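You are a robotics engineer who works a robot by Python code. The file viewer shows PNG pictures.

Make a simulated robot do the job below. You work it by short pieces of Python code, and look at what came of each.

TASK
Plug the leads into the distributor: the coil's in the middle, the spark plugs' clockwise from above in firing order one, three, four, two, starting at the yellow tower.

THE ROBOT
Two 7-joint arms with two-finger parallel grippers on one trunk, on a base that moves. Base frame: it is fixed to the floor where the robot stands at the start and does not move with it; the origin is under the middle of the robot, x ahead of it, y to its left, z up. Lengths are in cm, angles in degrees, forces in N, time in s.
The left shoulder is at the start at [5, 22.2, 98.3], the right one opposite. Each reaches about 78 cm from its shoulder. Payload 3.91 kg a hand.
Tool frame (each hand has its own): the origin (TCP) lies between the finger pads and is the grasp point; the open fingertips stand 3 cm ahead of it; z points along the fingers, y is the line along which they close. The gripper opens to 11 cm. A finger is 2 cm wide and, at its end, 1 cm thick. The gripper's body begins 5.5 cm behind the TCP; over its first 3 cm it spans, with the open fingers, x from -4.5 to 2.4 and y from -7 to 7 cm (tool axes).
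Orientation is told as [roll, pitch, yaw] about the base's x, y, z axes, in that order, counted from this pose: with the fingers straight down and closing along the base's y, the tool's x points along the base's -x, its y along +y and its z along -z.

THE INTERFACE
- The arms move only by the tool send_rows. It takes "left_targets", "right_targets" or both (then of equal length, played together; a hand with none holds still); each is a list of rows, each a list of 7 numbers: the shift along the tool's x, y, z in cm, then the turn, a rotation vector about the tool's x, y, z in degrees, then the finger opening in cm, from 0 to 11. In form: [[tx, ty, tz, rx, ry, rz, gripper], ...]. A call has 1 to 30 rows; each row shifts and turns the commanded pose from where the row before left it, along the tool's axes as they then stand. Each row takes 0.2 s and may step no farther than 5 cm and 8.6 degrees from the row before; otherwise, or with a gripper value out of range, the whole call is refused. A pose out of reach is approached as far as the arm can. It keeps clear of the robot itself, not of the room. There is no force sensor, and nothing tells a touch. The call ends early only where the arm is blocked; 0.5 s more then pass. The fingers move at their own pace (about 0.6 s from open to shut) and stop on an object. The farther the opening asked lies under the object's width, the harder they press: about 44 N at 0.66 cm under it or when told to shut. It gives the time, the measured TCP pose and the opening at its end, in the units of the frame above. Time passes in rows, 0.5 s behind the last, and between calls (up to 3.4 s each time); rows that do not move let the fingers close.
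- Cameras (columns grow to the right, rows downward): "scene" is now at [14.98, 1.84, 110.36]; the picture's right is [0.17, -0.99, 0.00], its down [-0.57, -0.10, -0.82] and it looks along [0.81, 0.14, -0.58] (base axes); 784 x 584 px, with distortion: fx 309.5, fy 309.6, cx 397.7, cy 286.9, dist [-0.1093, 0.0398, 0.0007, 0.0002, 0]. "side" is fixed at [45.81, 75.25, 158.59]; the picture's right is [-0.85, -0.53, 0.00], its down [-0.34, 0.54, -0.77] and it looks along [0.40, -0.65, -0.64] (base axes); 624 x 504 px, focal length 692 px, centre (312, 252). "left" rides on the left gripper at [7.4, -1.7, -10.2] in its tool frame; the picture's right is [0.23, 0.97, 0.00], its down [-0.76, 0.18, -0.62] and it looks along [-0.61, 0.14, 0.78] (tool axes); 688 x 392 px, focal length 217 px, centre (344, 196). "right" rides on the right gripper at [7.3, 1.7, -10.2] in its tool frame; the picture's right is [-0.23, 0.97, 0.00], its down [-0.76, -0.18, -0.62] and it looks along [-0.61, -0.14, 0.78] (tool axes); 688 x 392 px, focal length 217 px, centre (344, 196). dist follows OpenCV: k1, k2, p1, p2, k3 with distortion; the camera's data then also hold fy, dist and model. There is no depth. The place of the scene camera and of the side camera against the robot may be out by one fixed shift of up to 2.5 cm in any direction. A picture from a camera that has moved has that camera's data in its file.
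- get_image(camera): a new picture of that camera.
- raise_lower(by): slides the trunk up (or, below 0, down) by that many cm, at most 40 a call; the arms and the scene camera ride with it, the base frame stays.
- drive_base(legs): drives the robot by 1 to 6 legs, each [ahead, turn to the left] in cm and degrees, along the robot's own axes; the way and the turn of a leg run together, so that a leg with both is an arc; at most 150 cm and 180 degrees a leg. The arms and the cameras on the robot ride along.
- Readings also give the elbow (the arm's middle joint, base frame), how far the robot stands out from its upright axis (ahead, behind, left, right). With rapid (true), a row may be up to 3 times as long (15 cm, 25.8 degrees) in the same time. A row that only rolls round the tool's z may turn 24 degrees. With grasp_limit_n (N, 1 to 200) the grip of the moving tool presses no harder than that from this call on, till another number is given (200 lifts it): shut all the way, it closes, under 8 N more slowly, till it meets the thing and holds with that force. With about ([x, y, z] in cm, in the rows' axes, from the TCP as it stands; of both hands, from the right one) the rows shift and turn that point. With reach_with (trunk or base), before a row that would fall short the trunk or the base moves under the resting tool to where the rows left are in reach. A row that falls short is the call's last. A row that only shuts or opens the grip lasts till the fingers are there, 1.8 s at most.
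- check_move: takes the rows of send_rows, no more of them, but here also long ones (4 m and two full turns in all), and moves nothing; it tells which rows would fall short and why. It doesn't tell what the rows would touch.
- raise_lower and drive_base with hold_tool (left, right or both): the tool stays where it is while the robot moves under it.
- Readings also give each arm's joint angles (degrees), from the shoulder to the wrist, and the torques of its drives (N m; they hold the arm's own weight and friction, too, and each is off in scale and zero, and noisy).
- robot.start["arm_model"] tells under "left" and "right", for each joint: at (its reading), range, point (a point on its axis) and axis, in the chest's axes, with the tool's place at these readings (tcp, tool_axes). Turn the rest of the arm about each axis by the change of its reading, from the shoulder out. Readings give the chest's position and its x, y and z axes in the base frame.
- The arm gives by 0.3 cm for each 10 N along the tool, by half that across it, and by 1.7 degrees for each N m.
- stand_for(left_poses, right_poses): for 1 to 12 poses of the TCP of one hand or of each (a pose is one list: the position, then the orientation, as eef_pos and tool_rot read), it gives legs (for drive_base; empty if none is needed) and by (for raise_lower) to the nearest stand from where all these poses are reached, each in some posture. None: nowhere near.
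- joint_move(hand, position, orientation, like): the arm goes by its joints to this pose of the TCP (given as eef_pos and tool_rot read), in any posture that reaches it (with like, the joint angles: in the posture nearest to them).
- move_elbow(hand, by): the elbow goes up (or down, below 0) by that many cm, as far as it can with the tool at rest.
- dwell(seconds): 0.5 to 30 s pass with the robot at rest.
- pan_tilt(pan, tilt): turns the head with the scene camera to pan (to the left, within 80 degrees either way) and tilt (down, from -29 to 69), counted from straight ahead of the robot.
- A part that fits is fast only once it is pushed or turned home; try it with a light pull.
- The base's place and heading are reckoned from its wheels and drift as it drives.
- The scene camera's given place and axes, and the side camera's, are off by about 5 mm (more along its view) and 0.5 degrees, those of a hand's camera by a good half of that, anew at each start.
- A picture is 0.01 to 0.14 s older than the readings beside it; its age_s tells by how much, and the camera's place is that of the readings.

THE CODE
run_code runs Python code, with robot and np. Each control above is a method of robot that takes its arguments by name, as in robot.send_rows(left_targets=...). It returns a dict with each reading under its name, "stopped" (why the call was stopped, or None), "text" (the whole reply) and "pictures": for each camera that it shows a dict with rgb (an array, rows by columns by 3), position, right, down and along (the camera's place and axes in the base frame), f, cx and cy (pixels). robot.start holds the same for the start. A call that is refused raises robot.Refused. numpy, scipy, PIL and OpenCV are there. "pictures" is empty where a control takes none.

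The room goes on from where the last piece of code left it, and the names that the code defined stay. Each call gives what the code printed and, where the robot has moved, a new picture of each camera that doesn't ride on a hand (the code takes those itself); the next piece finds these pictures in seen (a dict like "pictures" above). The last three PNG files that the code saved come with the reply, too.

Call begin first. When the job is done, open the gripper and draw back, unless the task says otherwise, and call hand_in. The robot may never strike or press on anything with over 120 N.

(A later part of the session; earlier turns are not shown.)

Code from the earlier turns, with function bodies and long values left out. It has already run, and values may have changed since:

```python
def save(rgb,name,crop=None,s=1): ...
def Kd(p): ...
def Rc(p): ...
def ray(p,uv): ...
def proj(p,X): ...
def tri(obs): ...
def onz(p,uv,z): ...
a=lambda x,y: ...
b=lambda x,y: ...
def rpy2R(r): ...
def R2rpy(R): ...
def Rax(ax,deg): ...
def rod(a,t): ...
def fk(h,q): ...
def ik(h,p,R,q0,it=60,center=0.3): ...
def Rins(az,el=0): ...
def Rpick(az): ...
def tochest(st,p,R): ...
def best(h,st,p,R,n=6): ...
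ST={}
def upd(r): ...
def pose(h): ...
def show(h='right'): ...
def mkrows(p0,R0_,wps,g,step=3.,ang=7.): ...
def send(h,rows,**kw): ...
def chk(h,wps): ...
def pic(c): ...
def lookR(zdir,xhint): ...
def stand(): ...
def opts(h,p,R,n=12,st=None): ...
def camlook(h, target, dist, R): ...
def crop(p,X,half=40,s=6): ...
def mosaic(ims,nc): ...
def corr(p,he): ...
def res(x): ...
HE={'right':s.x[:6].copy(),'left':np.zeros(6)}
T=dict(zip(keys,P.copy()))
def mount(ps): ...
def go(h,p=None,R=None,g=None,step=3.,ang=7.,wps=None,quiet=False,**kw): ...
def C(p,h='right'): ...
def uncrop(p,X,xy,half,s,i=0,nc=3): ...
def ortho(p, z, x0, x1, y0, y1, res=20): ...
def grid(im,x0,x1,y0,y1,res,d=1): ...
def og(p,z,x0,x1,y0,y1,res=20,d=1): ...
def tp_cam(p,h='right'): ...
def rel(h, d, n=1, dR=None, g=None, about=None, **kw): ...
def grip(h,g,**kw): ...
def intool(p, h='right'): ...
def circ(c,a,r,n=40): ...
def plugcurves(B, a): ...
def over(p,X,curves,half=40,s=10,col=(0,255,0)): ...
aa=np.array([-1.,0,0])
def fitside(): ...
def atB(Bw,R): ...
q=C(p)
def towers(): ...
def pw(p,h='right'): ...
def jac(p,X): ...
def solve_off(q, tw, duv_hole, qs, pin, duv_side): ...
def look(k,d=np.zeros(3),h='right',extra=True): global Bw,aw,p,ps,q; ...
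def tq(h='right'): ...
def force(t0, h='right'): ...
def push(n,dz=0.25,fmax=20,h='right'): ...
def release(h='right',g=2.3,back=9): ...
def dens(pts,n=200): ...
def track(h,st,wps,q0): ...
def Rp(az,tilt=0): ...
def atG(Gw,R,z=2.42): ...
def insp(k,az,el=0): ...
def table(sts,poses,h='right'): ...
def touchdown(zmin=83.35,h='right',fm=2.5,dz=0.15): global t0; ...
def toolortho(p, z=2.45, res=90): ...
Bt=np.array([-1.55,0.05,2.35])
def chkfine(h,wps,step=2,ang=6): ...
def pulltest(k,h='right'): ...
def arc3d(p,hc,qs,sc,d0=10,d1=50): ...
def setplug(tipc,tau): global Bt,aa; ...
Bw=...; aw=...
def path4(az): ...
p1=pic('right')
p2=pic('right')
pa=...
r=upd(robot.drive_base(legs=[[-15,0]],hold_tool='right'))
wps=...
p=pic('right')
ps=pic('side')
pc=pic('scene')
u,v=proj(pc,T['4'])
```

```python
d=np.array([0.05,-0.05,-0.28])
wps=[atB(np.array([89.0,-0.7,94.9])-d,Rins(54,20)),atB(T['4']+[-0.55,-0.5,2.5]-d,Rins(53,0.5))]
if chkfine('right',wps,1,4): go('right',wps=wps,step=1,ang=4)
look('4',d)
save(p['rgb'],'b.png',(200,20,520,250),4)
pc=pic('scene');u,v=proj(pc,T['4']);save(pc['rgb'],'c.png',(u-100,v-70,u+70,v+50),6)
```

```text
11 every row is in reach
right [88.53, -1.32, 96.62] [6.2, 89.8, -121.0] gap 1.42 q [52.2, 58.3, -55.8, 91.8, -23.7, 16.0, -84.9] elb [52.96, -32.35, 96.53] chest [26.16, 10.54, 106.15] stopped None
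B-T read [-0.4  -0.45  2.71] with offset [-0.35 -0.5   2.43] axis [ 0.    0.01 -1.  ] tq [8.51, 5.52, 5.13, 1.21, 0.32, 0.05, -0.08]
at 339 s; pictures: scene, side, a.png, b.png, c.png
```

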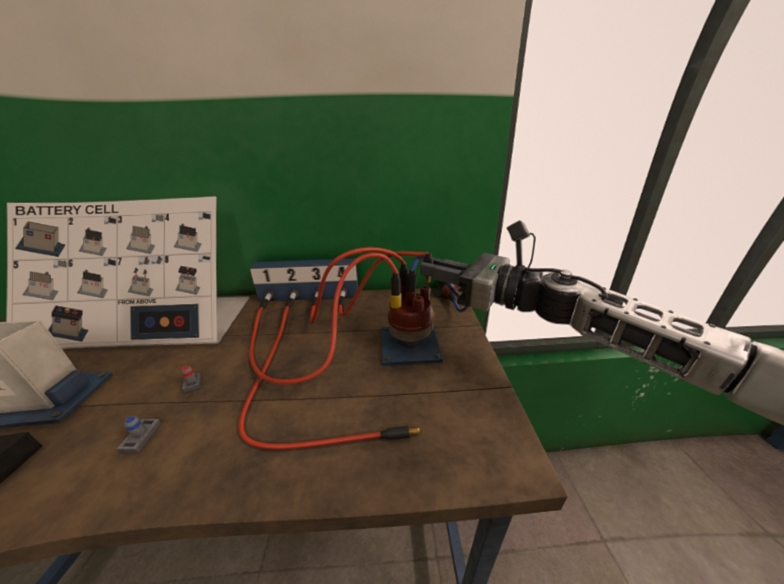

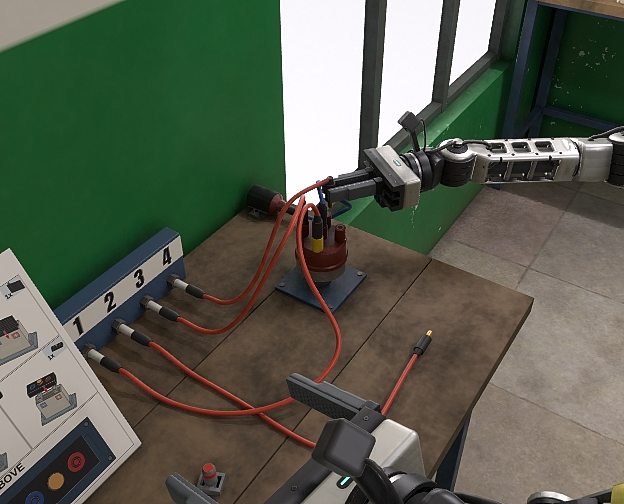

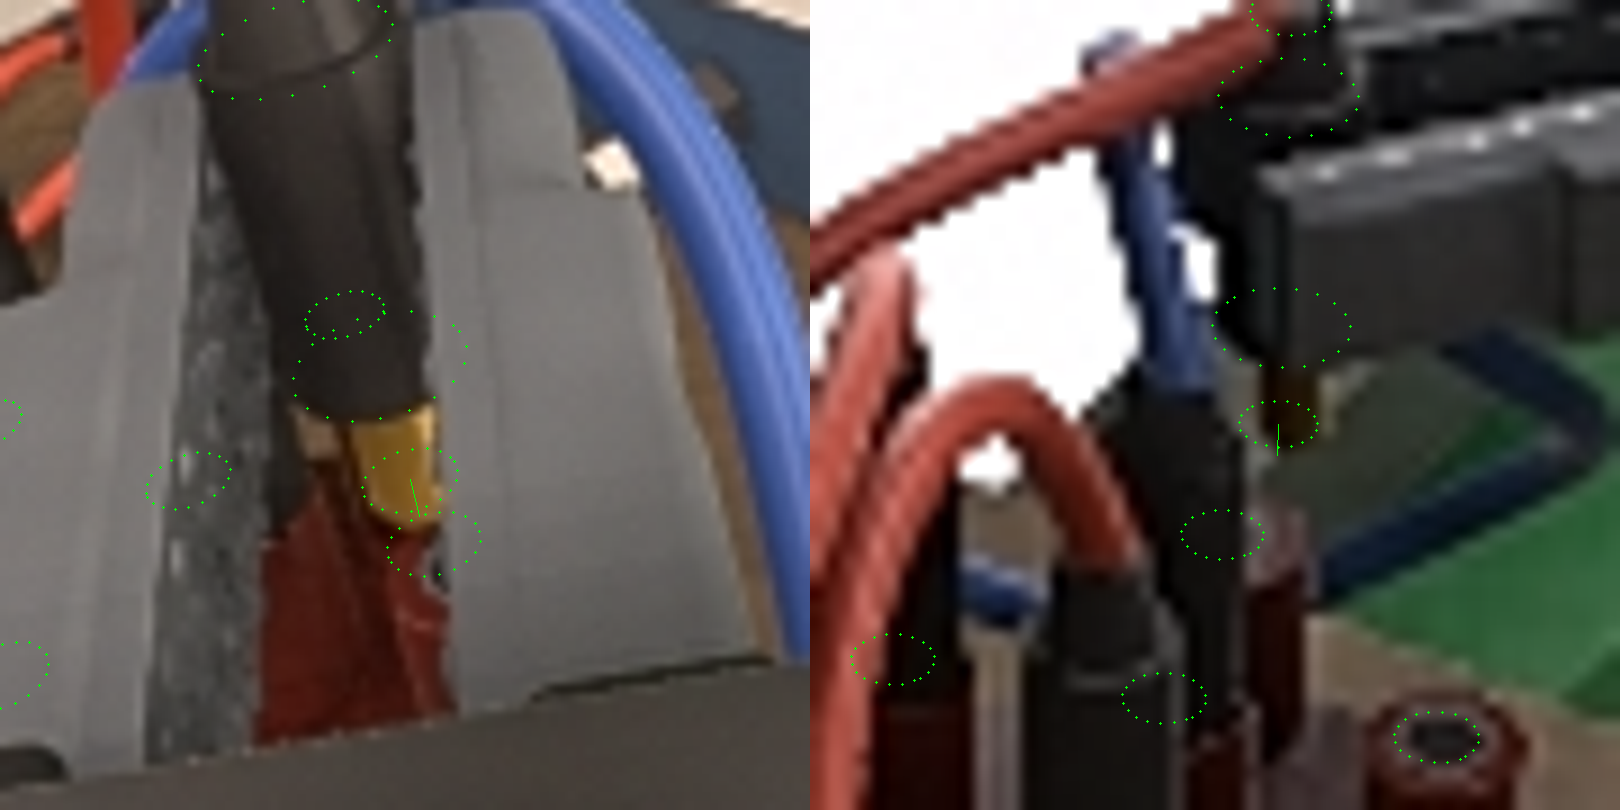

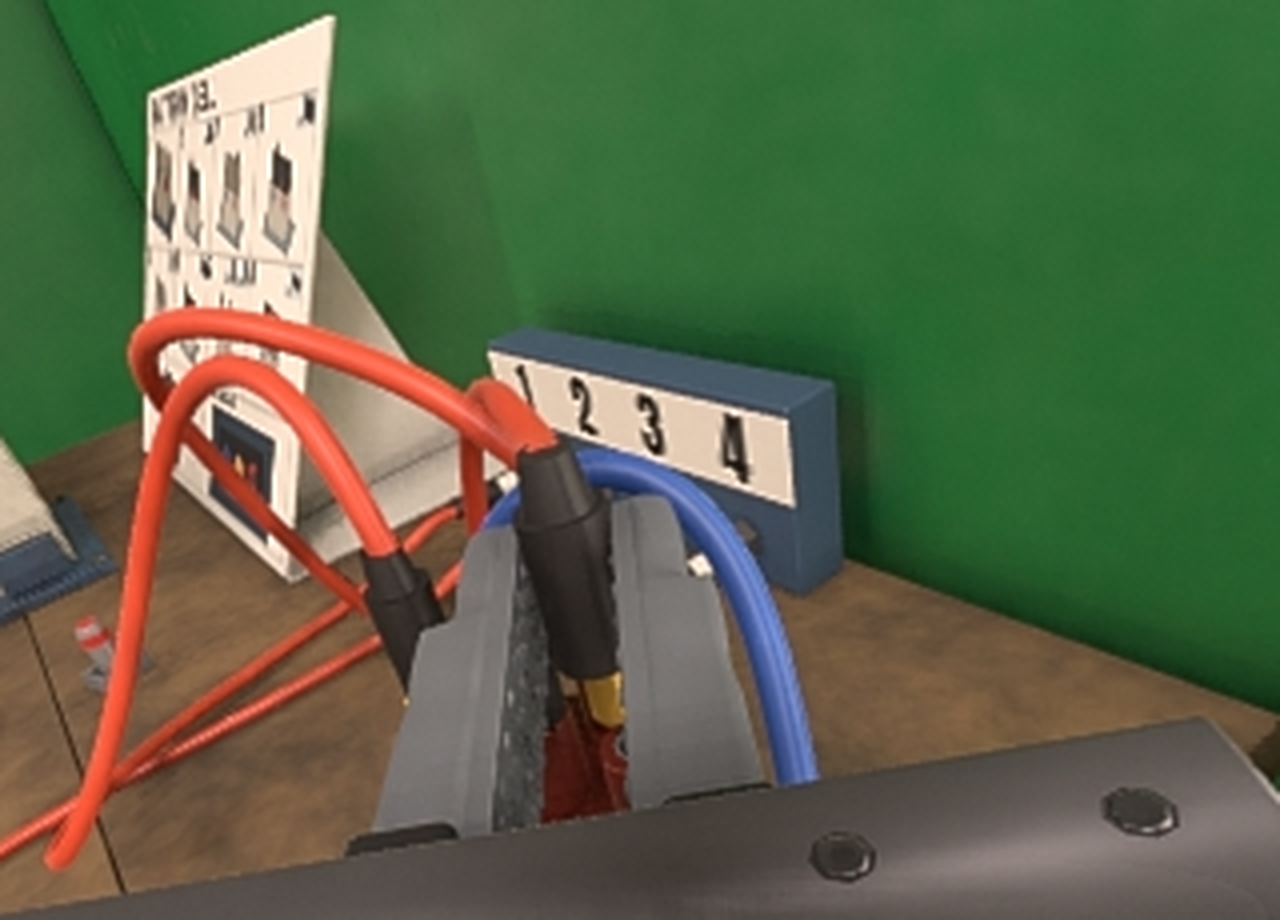

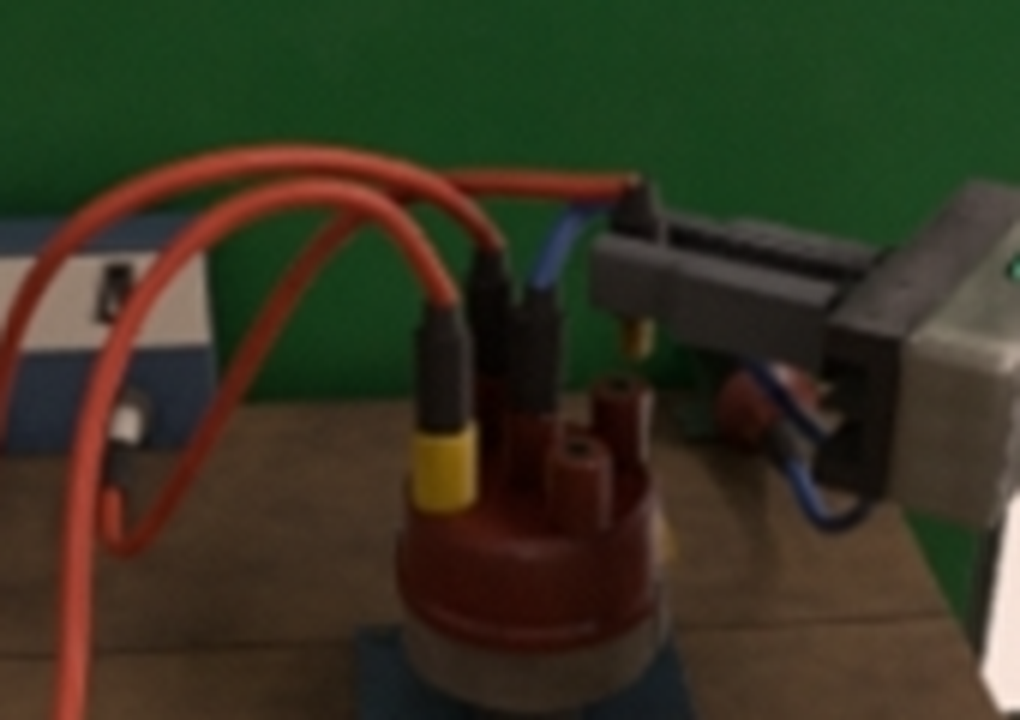

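```python
dd=solve_off(q,T['4']-d,(35/9,16/9),corr(ps,HE['side']),Bw+d+1.2*aw,(14/15,-13/15));d=d+dd
mv=T['4']+[0,0,2.05]-(Bw+d);print(mv)
rel('right',mv,3);show()
look('4',d)
pc=pic('scene');u,v=proj(pc,T['4']);save(pc['rgb'],'c.png',(u-50,v-45,u+40,v+25),10)
```

```text
offset [-0.24  0.11  0.31] res [-0.04  0.04  0.06  0.09]
[ 0.59  0.39 -0.69]
right [88.99, -1.04, 95.78] [-65.3, 89.9, 167.5] gap 1.42 q [51.5, 56.5, -55.2, 89.9, -23.9, 16.7, -85.9] elb [53.11, -31.73, 95.9] chest [26.16, 10.53, 106.15] stopped None
B-T read [-0.   -0.14  2.13] with offset [-0.19 -0.08  2.16] axis [ 0.    0.01 -1.  ] tq [8.15, 5.29, 5.02, 1.31, 0.21, -0.01, -0.08]
at 340 s; pictures: scene, side, a.png, c.png
```

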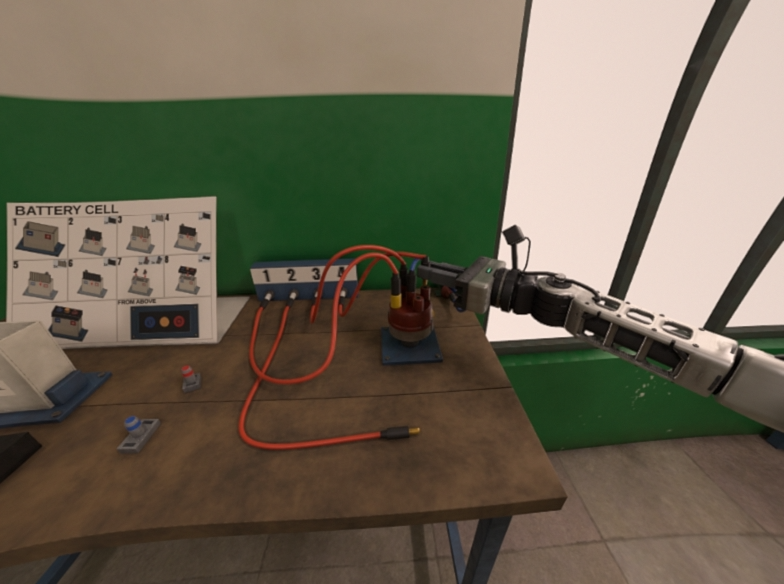

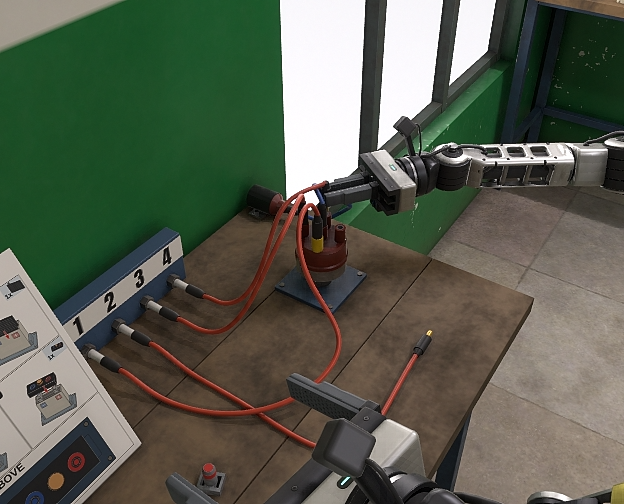

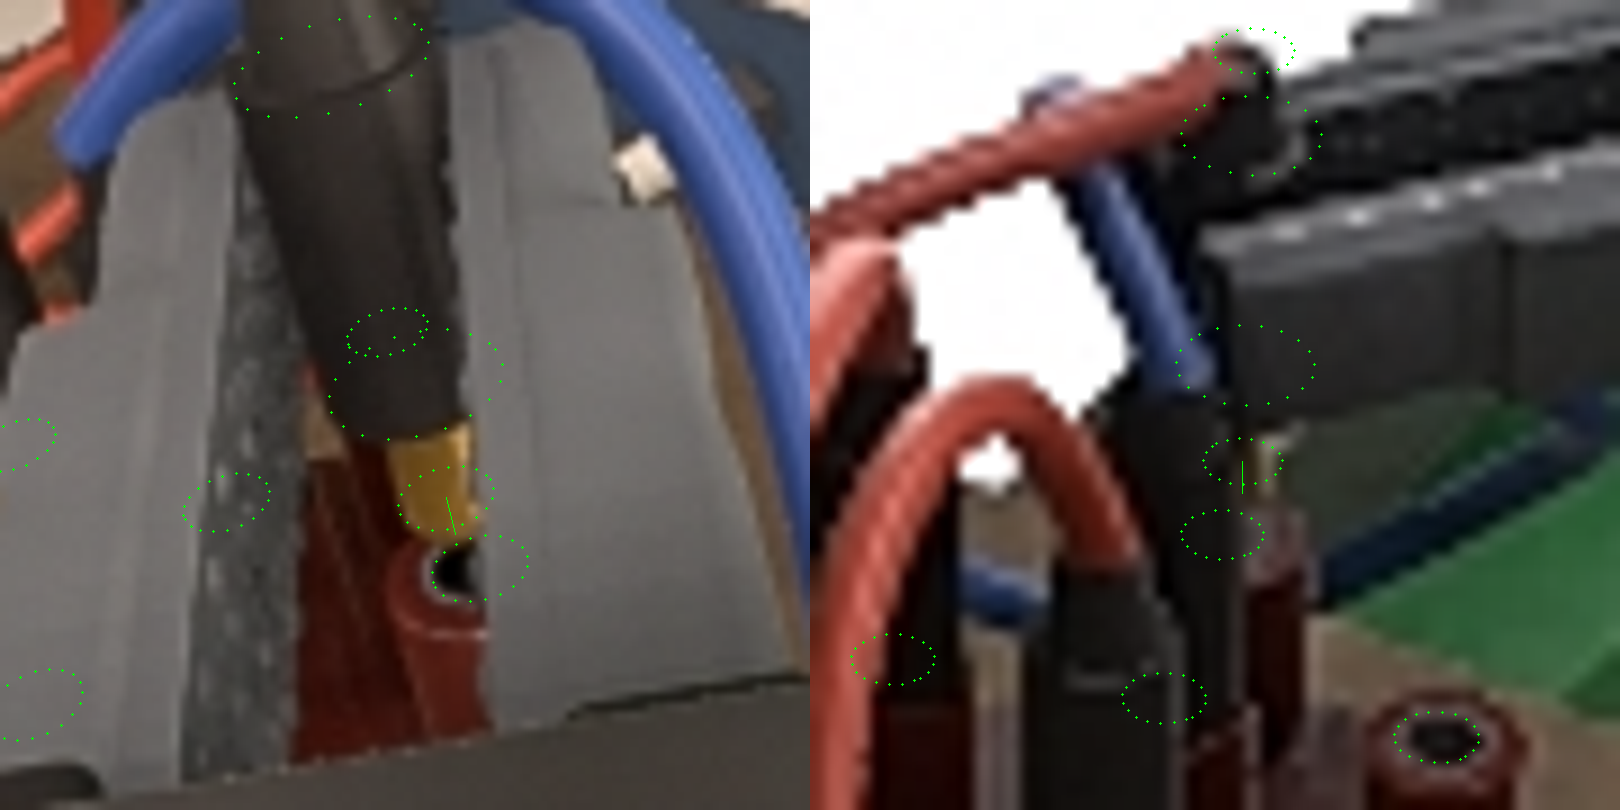

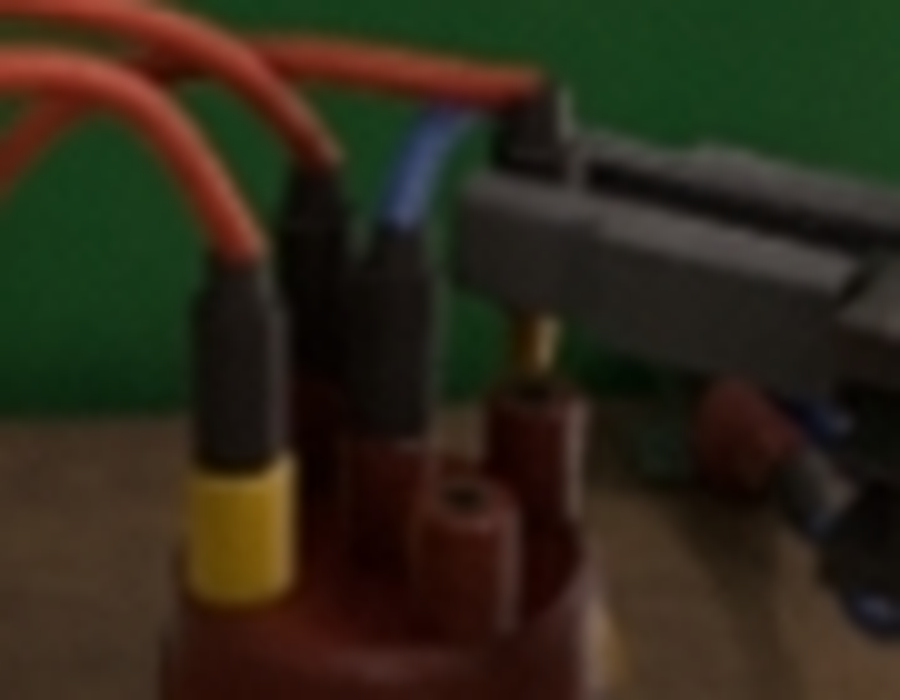

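```python
dd=solve_off(q,T['4']-d,(-12/9,3/9),corr(ps,HE['side']),Bw+d+1.2*aw,(-10/15,10/15));d=d+dd
mv=T['4']+[0,0,1.8]-(Bw+d);print(mv)
rel('right',mv,2);t0=tq();z0=pose('right')[0]
push(3,0.28,6)
look('4',d)
pc=pic('scene');u,v=proj(pc,T['4']);save(pc['rgb'],'c.png',(u-50,v-45,u+40,v+25),10)
```

```text
offset [ 0.14  0.04 -0.1 ] res [ 0.1  -0.16 -0.25 -0.25]
[ 0.05  0.04 -0.25]
0 [ 0.14 -0.07 -0.23] F [0.52 0.16 0.38] 1.42
1 [ 0.2   0.05 -0.2 ] F [1.8  1.15 2.14] 1.42
2 [ 0.09 -0.05 -0.61] F [-0.63 -2.64  2.87] 1.42
B-T read [ 0.13 -0.21  1.13] with offset [ 0.08 -0.11  1.05] axis [ 0.01  0.01 -1.  ] tq [6.83, 3.96, 3.17, 1.44, -0.03, 0.06, -0.06]
at 343 s; pictures: scene, side, a.png, c.png
```

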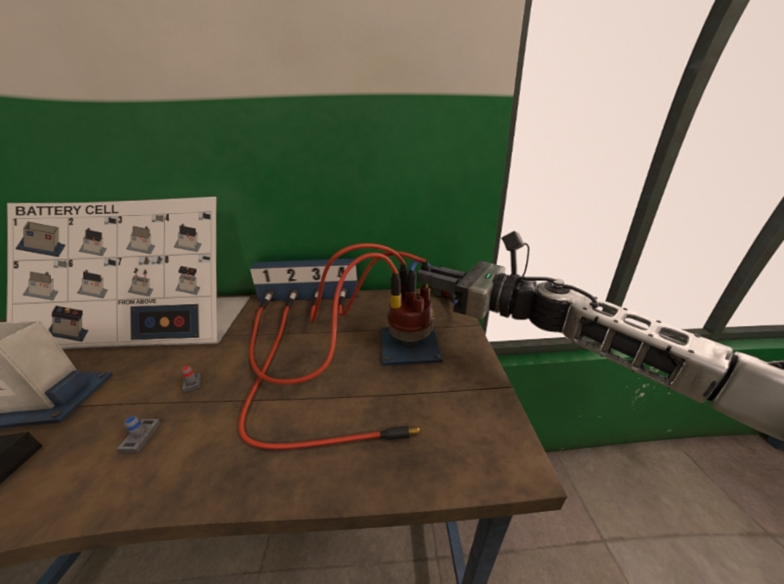

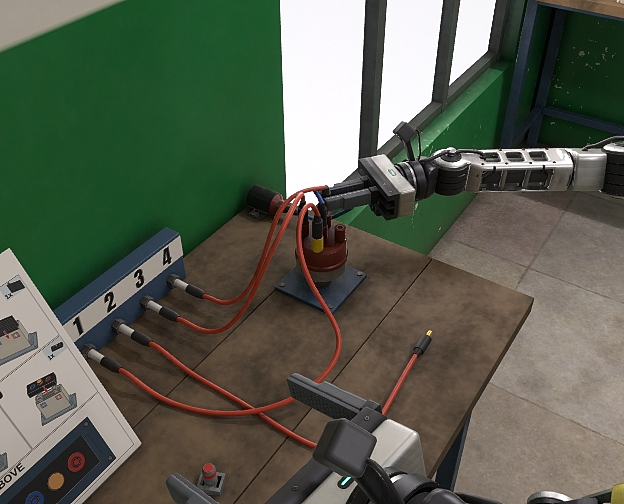

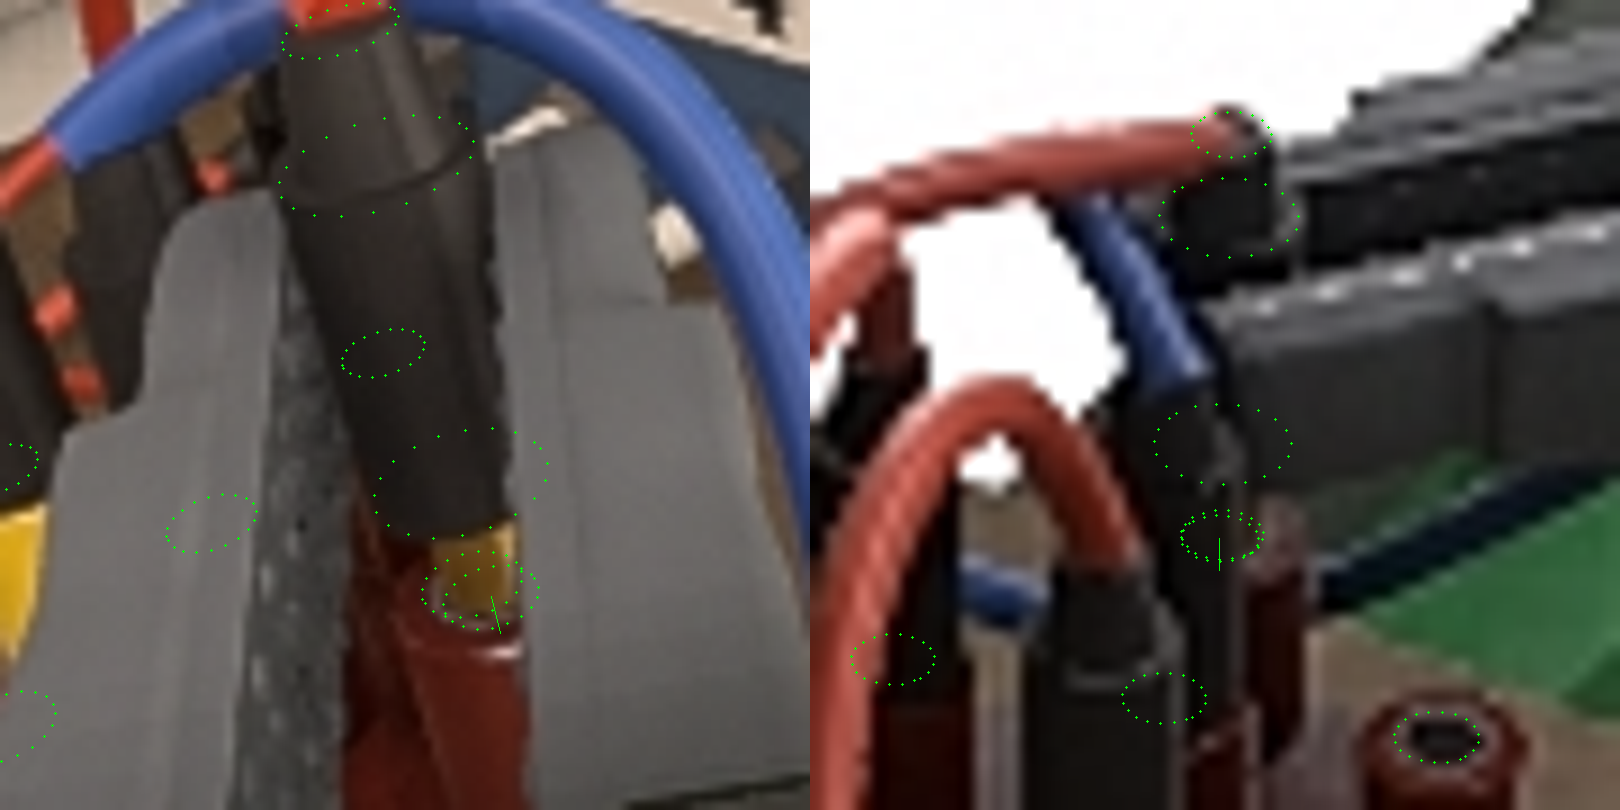

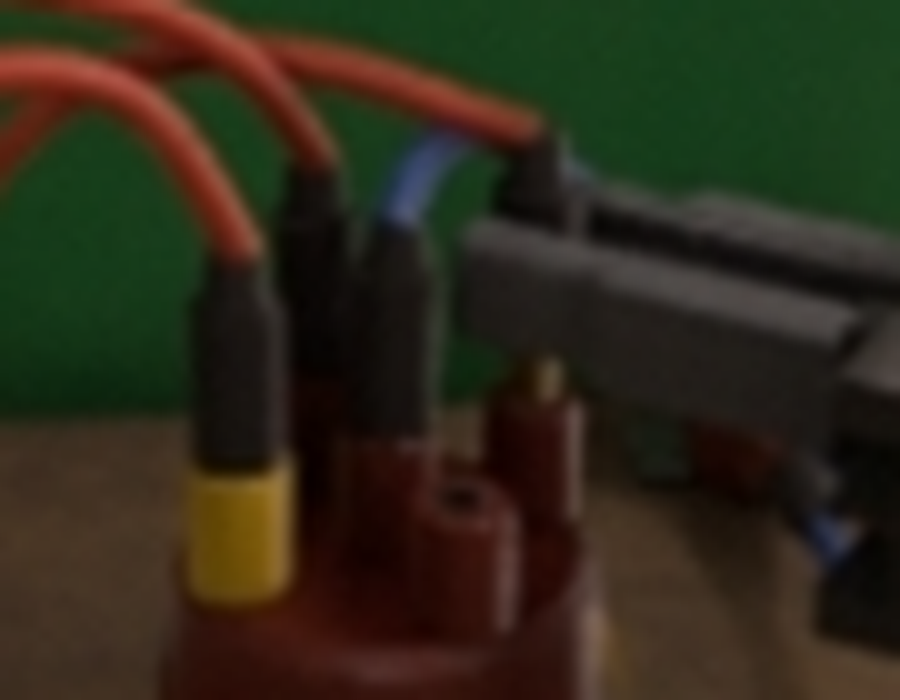

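```python
push(14,0.25,16)
look('4',d)
pc=pic('scene');u,v=proj(pc,T['4']);save(pc['rgb'],'c.png',(u-50,v-45,u+40,v+25),10)
```

```text
0 [ 0.12 -0.13 -0.73] F [-0.58 -1.84  3.56] 1.41
1 [ 0.17 -0.12 -1.  ] F [ 1.85 -0.39  3.02] 1.41
2 [ 0.07 -0.06 -1.06] F [-0.87 -1.79  5.26] 1.41
3 [ 0.03 -0.11 -1.09] F [-1.57 -4.13  7.32] 1.41
4 [ 0.16 -0.12 -1.24] F [ 0.46 -1.2   8.41] 1.41
5 [ 0.09 -0.04 -1.3 ] F [ 0.42 -2.59 10.25] 1.41
6 [ 0.17 -0.16 -1.76] F [ 1.14 -1.31  9.23] 1.41
7 [ 0.16 -0.17 -1.77] F [ 0.26 -1.81 11.72] 1.41
8 [ 0.16 -0.17 -1.77] F [ 0.81 -2.79 13.78] 1.41
9 [ 0.15 -0.18 -1.78] F [ 0.75 -1.94 15.53] 1.41
10 [ 0.14 -0.18 -1.79] F [ 0.96 -1.26 18.63] 1.41
B-T read [ 0.07 -0.16 -0.1 ] with offset [ 0.02 -0.06 -0.18] axis [ 0.03  0.02 -1.  ] tq [-2.58, 4.61, -3.84, -2.19, -1.17, 0.34, -0.11]
at 347 s; pictures: scene, side, a.png, c.png
```

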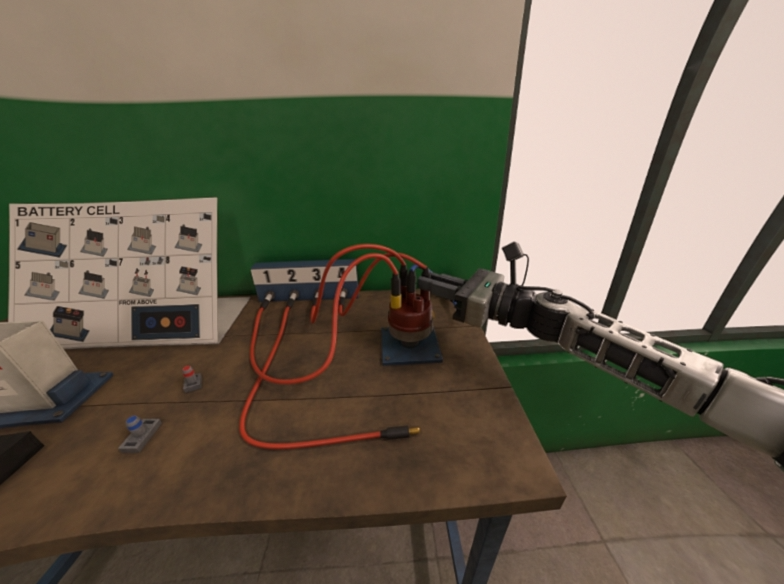

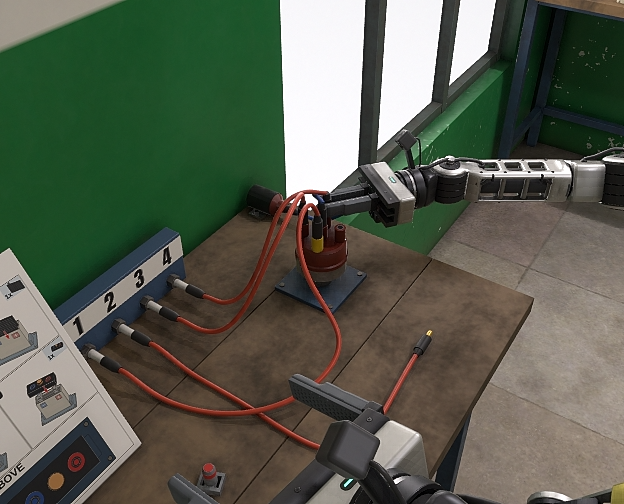

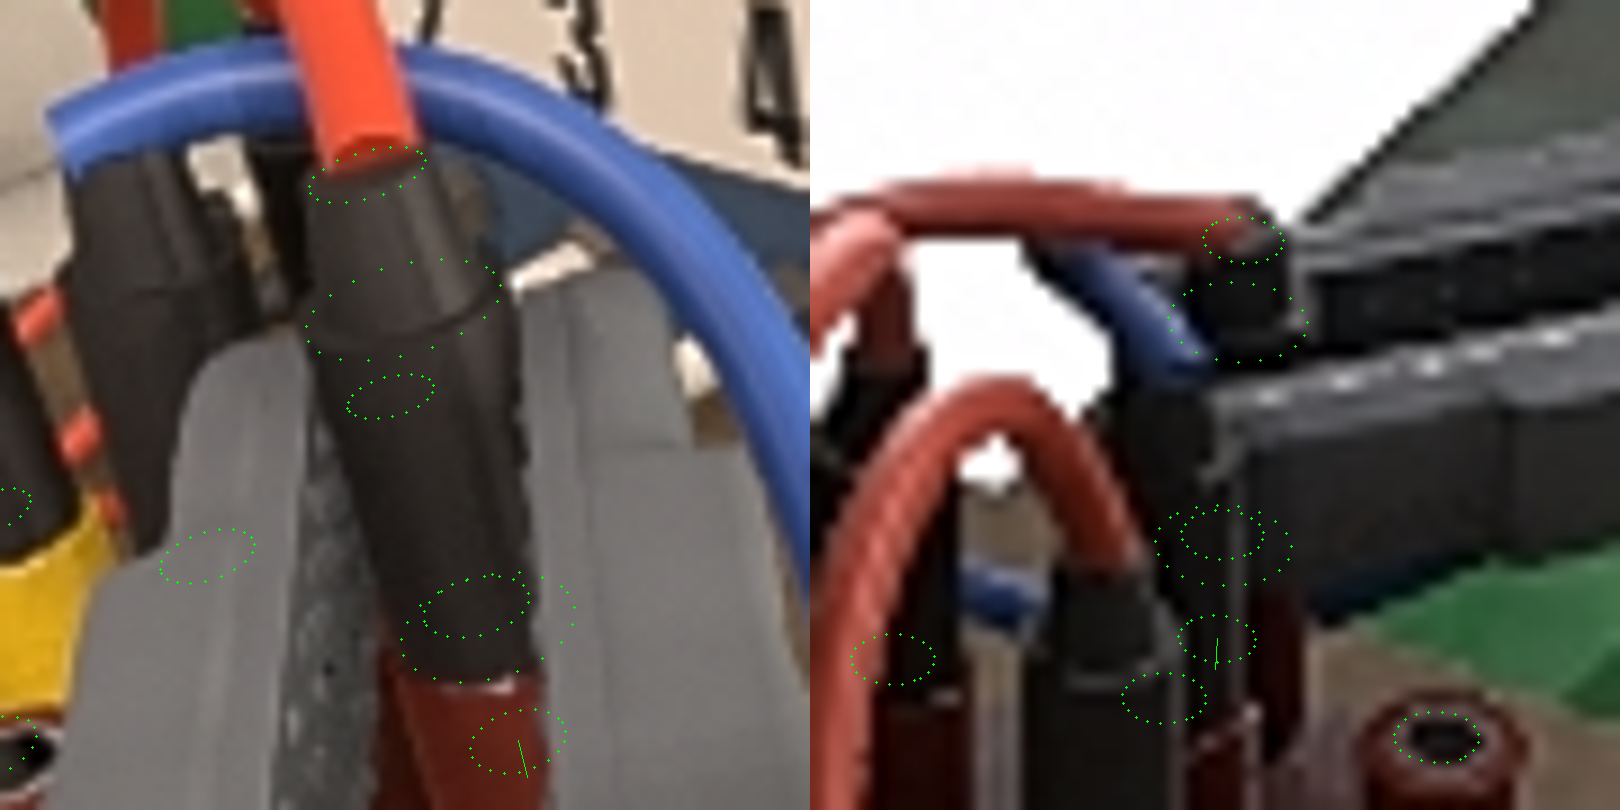

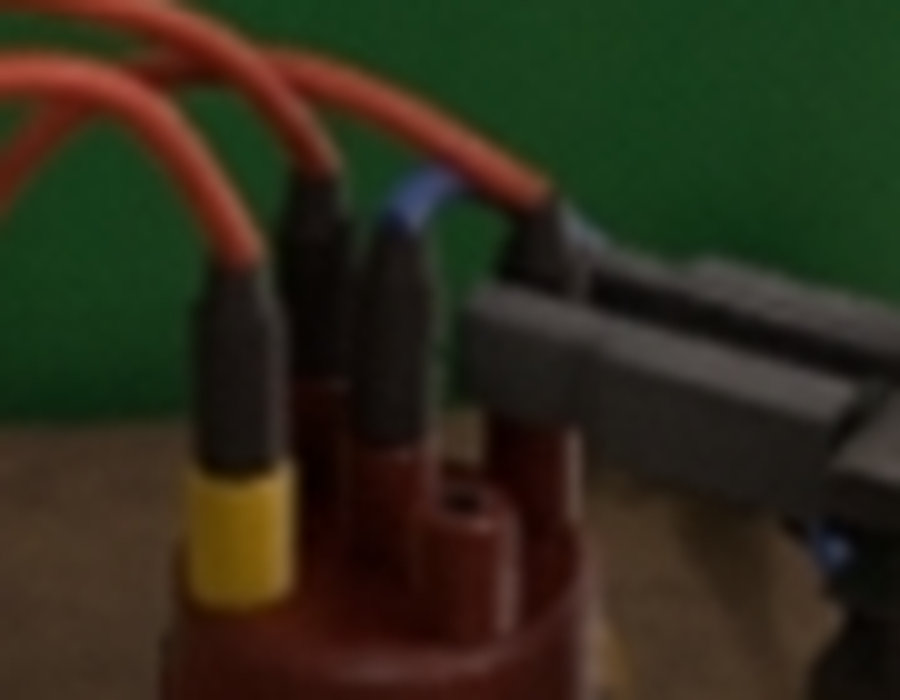

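```python
pulltest('4')
release(g=2.0,back=9)
p=pic('right');save(p['rgb'],'a.png',(200,20,520,250),4)
pc=pic('scene');u,v=proj(pc,T['4']);save(pc['rgb'],'c.png',(u-100,v-70,u+70,v+50),6)
```

```text
up 0 [ 0.14 -0.18 -1.79] [ 3.07 -0.06 16.18]
up 1 [ 0.15 -0.18 -1.79] [ 3.77  0.5  14.19]
up 2 [ 0.15 -0.18 -1.78] [ 1.68 -2.17 12.32]
up 3 [ 0.16 -0.17 -1.77] [3.19 0.03 9.97]
up 4 [ 0.17 -0.17 -1.76] [4.81 1.04 7.86]
up 5 [ 0.17 -0.16 -1.76] [4.35 1.31 5.58]
up 6 [ 0.18 -0.16 -1.75] [ 3.01 -0.65  4.09]
up 7 [ 0.19 -0.15 -1.74] [ 2.67 -0.71  2.25]
up 8 [ 0.2  -0.14 -1.73] [3.73 0.87 0.52]
up 9 [ 0.2  -0.14 -1.72] [ 3.51  0.73 -1.  ]
up 10 [ 0.08  0.01 -1.66] [ 3.92  0.71 -4.45]
[-0.01 -0.1  -0.06]
press [ 0.15 -3.32  4.38]
eased [ 3.16 -1.06 -1.82]
right [83.58, -8.11, 95.65] [37.1, 89.6, -90.1] gap 2.01 q [32.0, 70.2, -38.8, 99.8, -12.7, 21.7, -95.3] elb [46.39, -36.59, 97.55] chest [26.23, 10.72, 106.17] stopped None
at 356 s; pictures: scene, side, b.png, a.png, c.png
```

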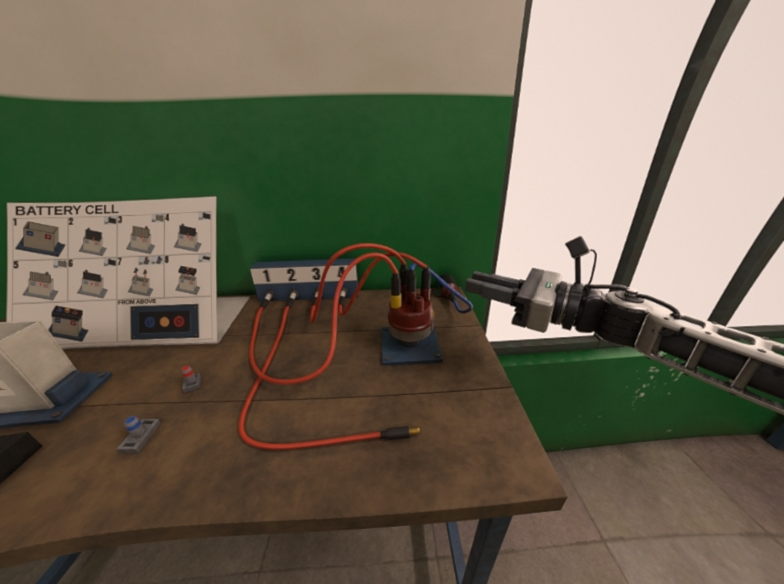

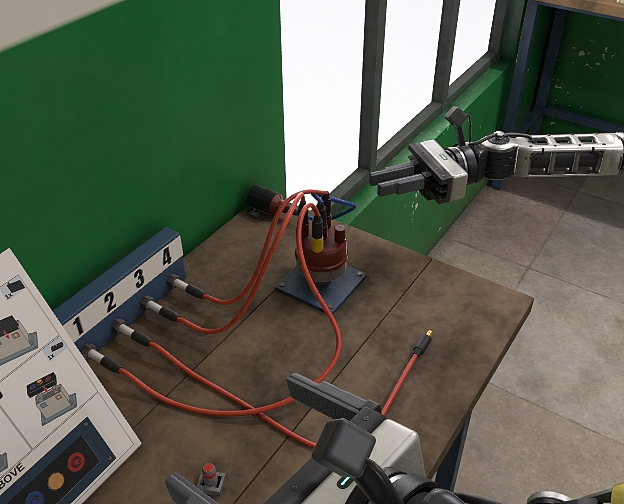

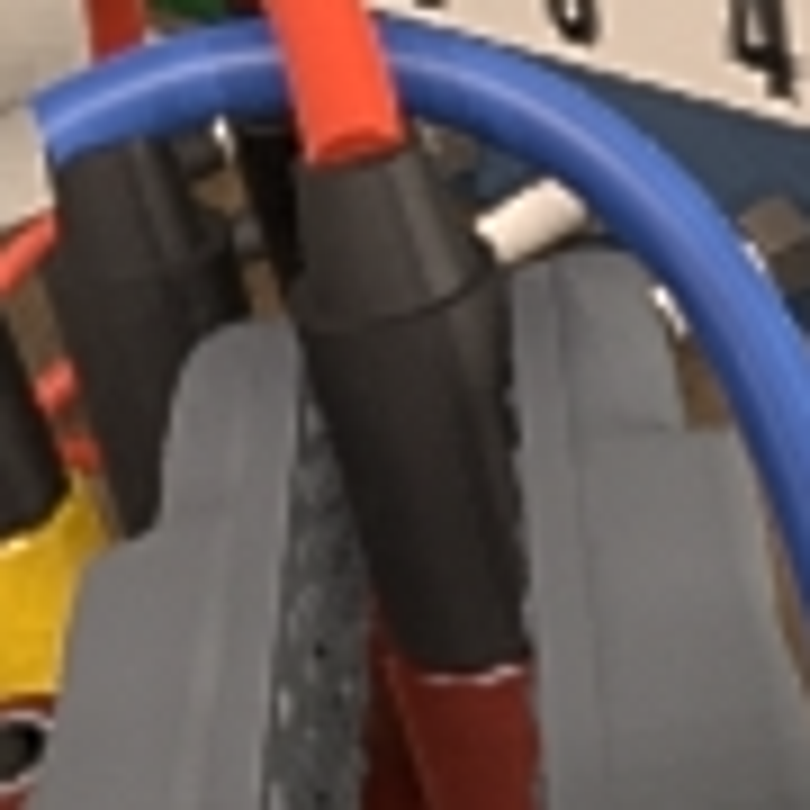

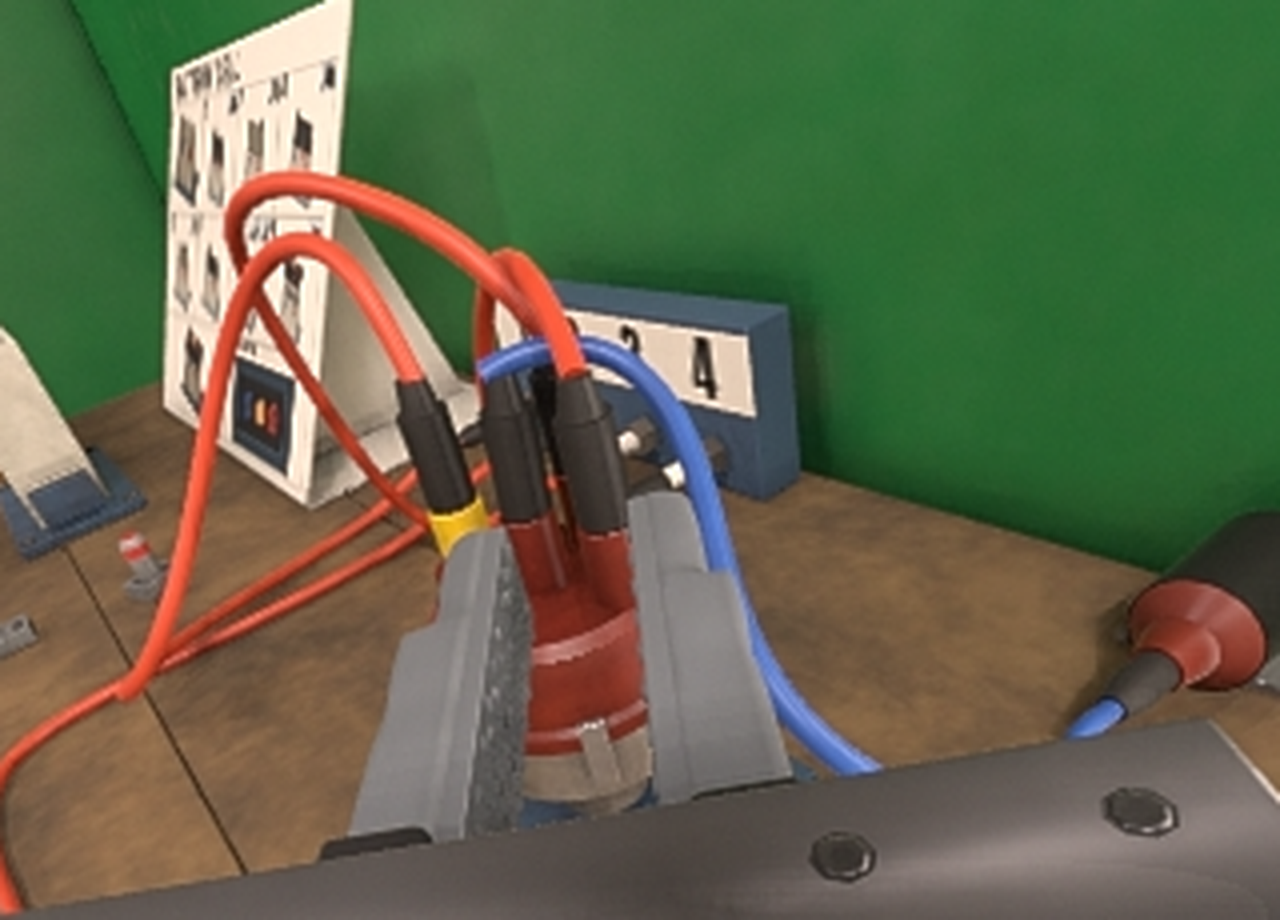

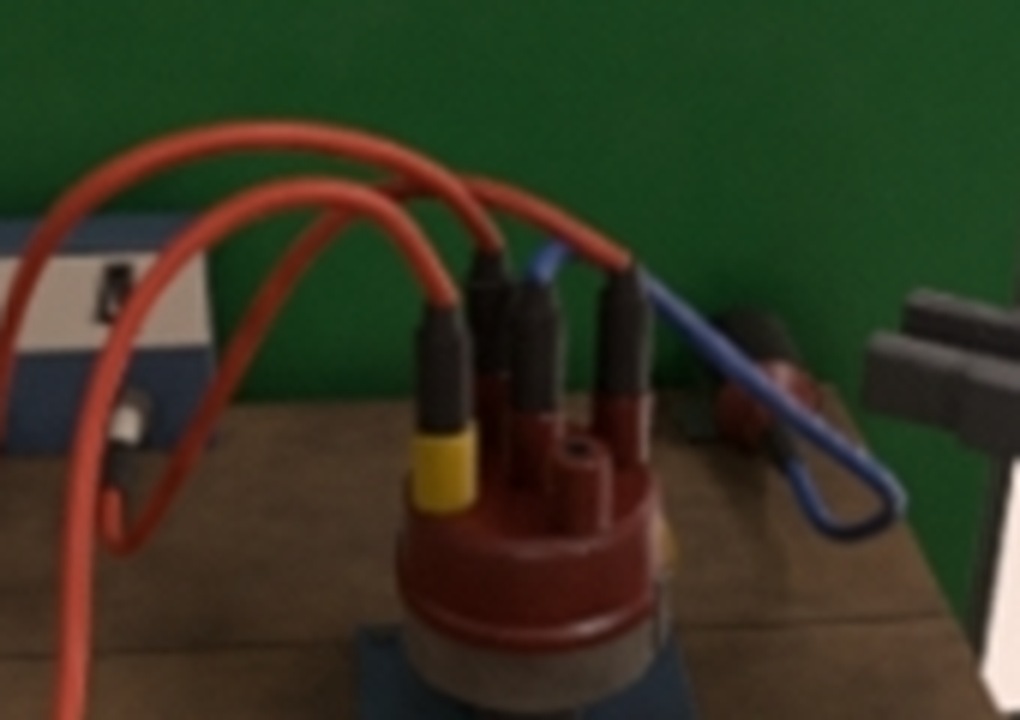

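```python
ps=pic('side');save(og(corr(ps,HE['side']),81.05,64,78,0,16,40,1),'b.png')
G=np.array([70.3,7.6,81.07]);Rg=Rp(-86)
wps=[([78,-8,100],Rins(75,15)),([73,0,99],Rins(90,55)),atG(G+[0,0,12],Rg),atG(G+[0,0,5],Rg)]
if chkfine('right',wps,2.5,7):
    go('right',wps=wps,g=3,step=2.5,ang=7);p=pic('right');save(og(C(p),80.95,G[0]-4,G[0]+4,G[1]-5,G[1]+5,70),'a.png')
```

```text
20 every row is in reach
right [70.36, 7.58, 88.64] [-0.2, 0.1, -86.0] gap 3.01 q [87.0, 32.3, -83.2, 102.1, -91.2, 95.5, -15.0] elb [62.98, -20.41, 104.76] chest [26.35, 10.67, 105.94] stopped None
at 360 s; pictures: scene, side, b.png, a.png
```

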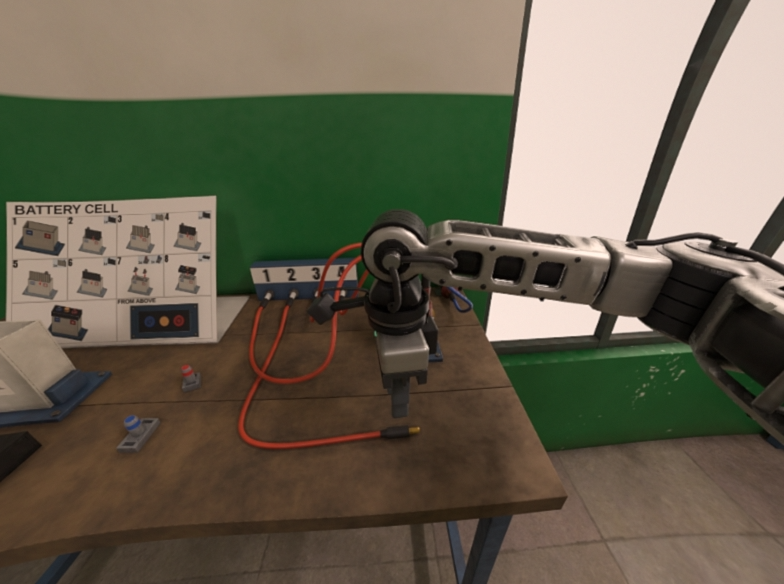

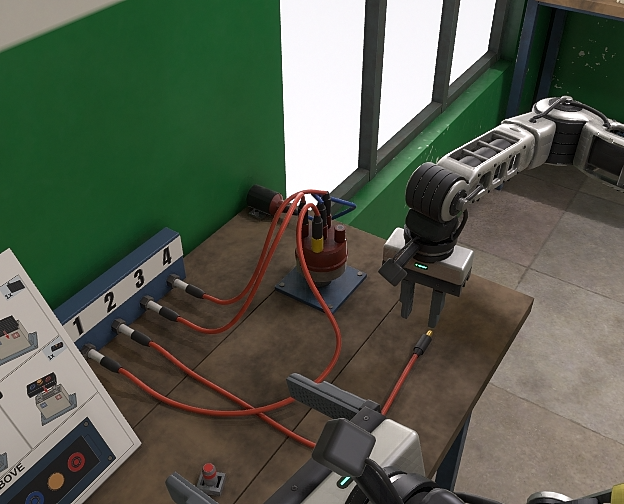

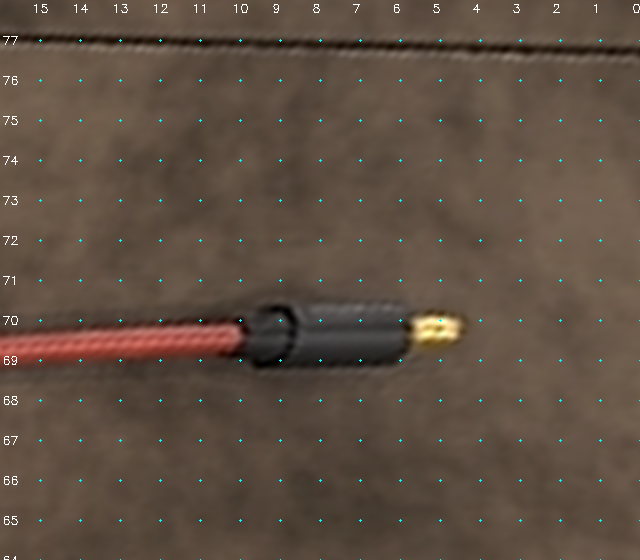

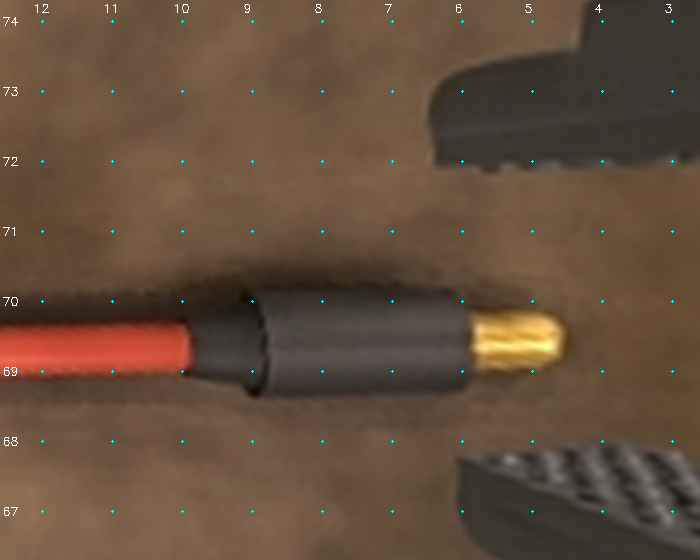

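```python
G=np.array([69.4,7.65,81.07]);Rg=Rp(-88.7)
go('right',*atG(G+[0,0,1.3],Rg),g=2.8,step=1.5)
rel('right',[0,0,83.75-pose('right')[0][2]],3);t0=tq()
for i in range(7):
    rel('right',[0,0,-0.14],1);F=force(t0);print(pose('right')[0],F)
    if F[2]>3.5 or pose('right')[0][2]<83.0:break
p0=pic('right');save(toolortho(p0,2.3),'a.png')
```

```text
right [69.5, 7.71, 84.85] [0.0, 0.1, -88.6] gap 2.8 q [83.0, 32.7, -85.6, 104.1, -95.4, 91.9, -10.8] elb [62.78, -20.33, 103.02] chest [26.35, 10.66, 105.94] stopped None
[69.59  7.59 83.56] [-1.27 -0.73  0.64]
[69.54  7.65 83.35] [-0.77 -0.67 -0.25]
[69.43  7.76 83.37] [-0.61 -1.    0.69]
[69.55  7.74 83.2 ] [-0.13 -0.15  0.18]
[69.59  7.66 83.03] [-1.45 -0.42  0.42]
[69.6   7.67 83.02] [-1.48 -0.72  2.82]
[69.6   7.67 83.01] [-0.71 -1.04  3.31]
at 366 s; pictures: scene, side, a.png
```

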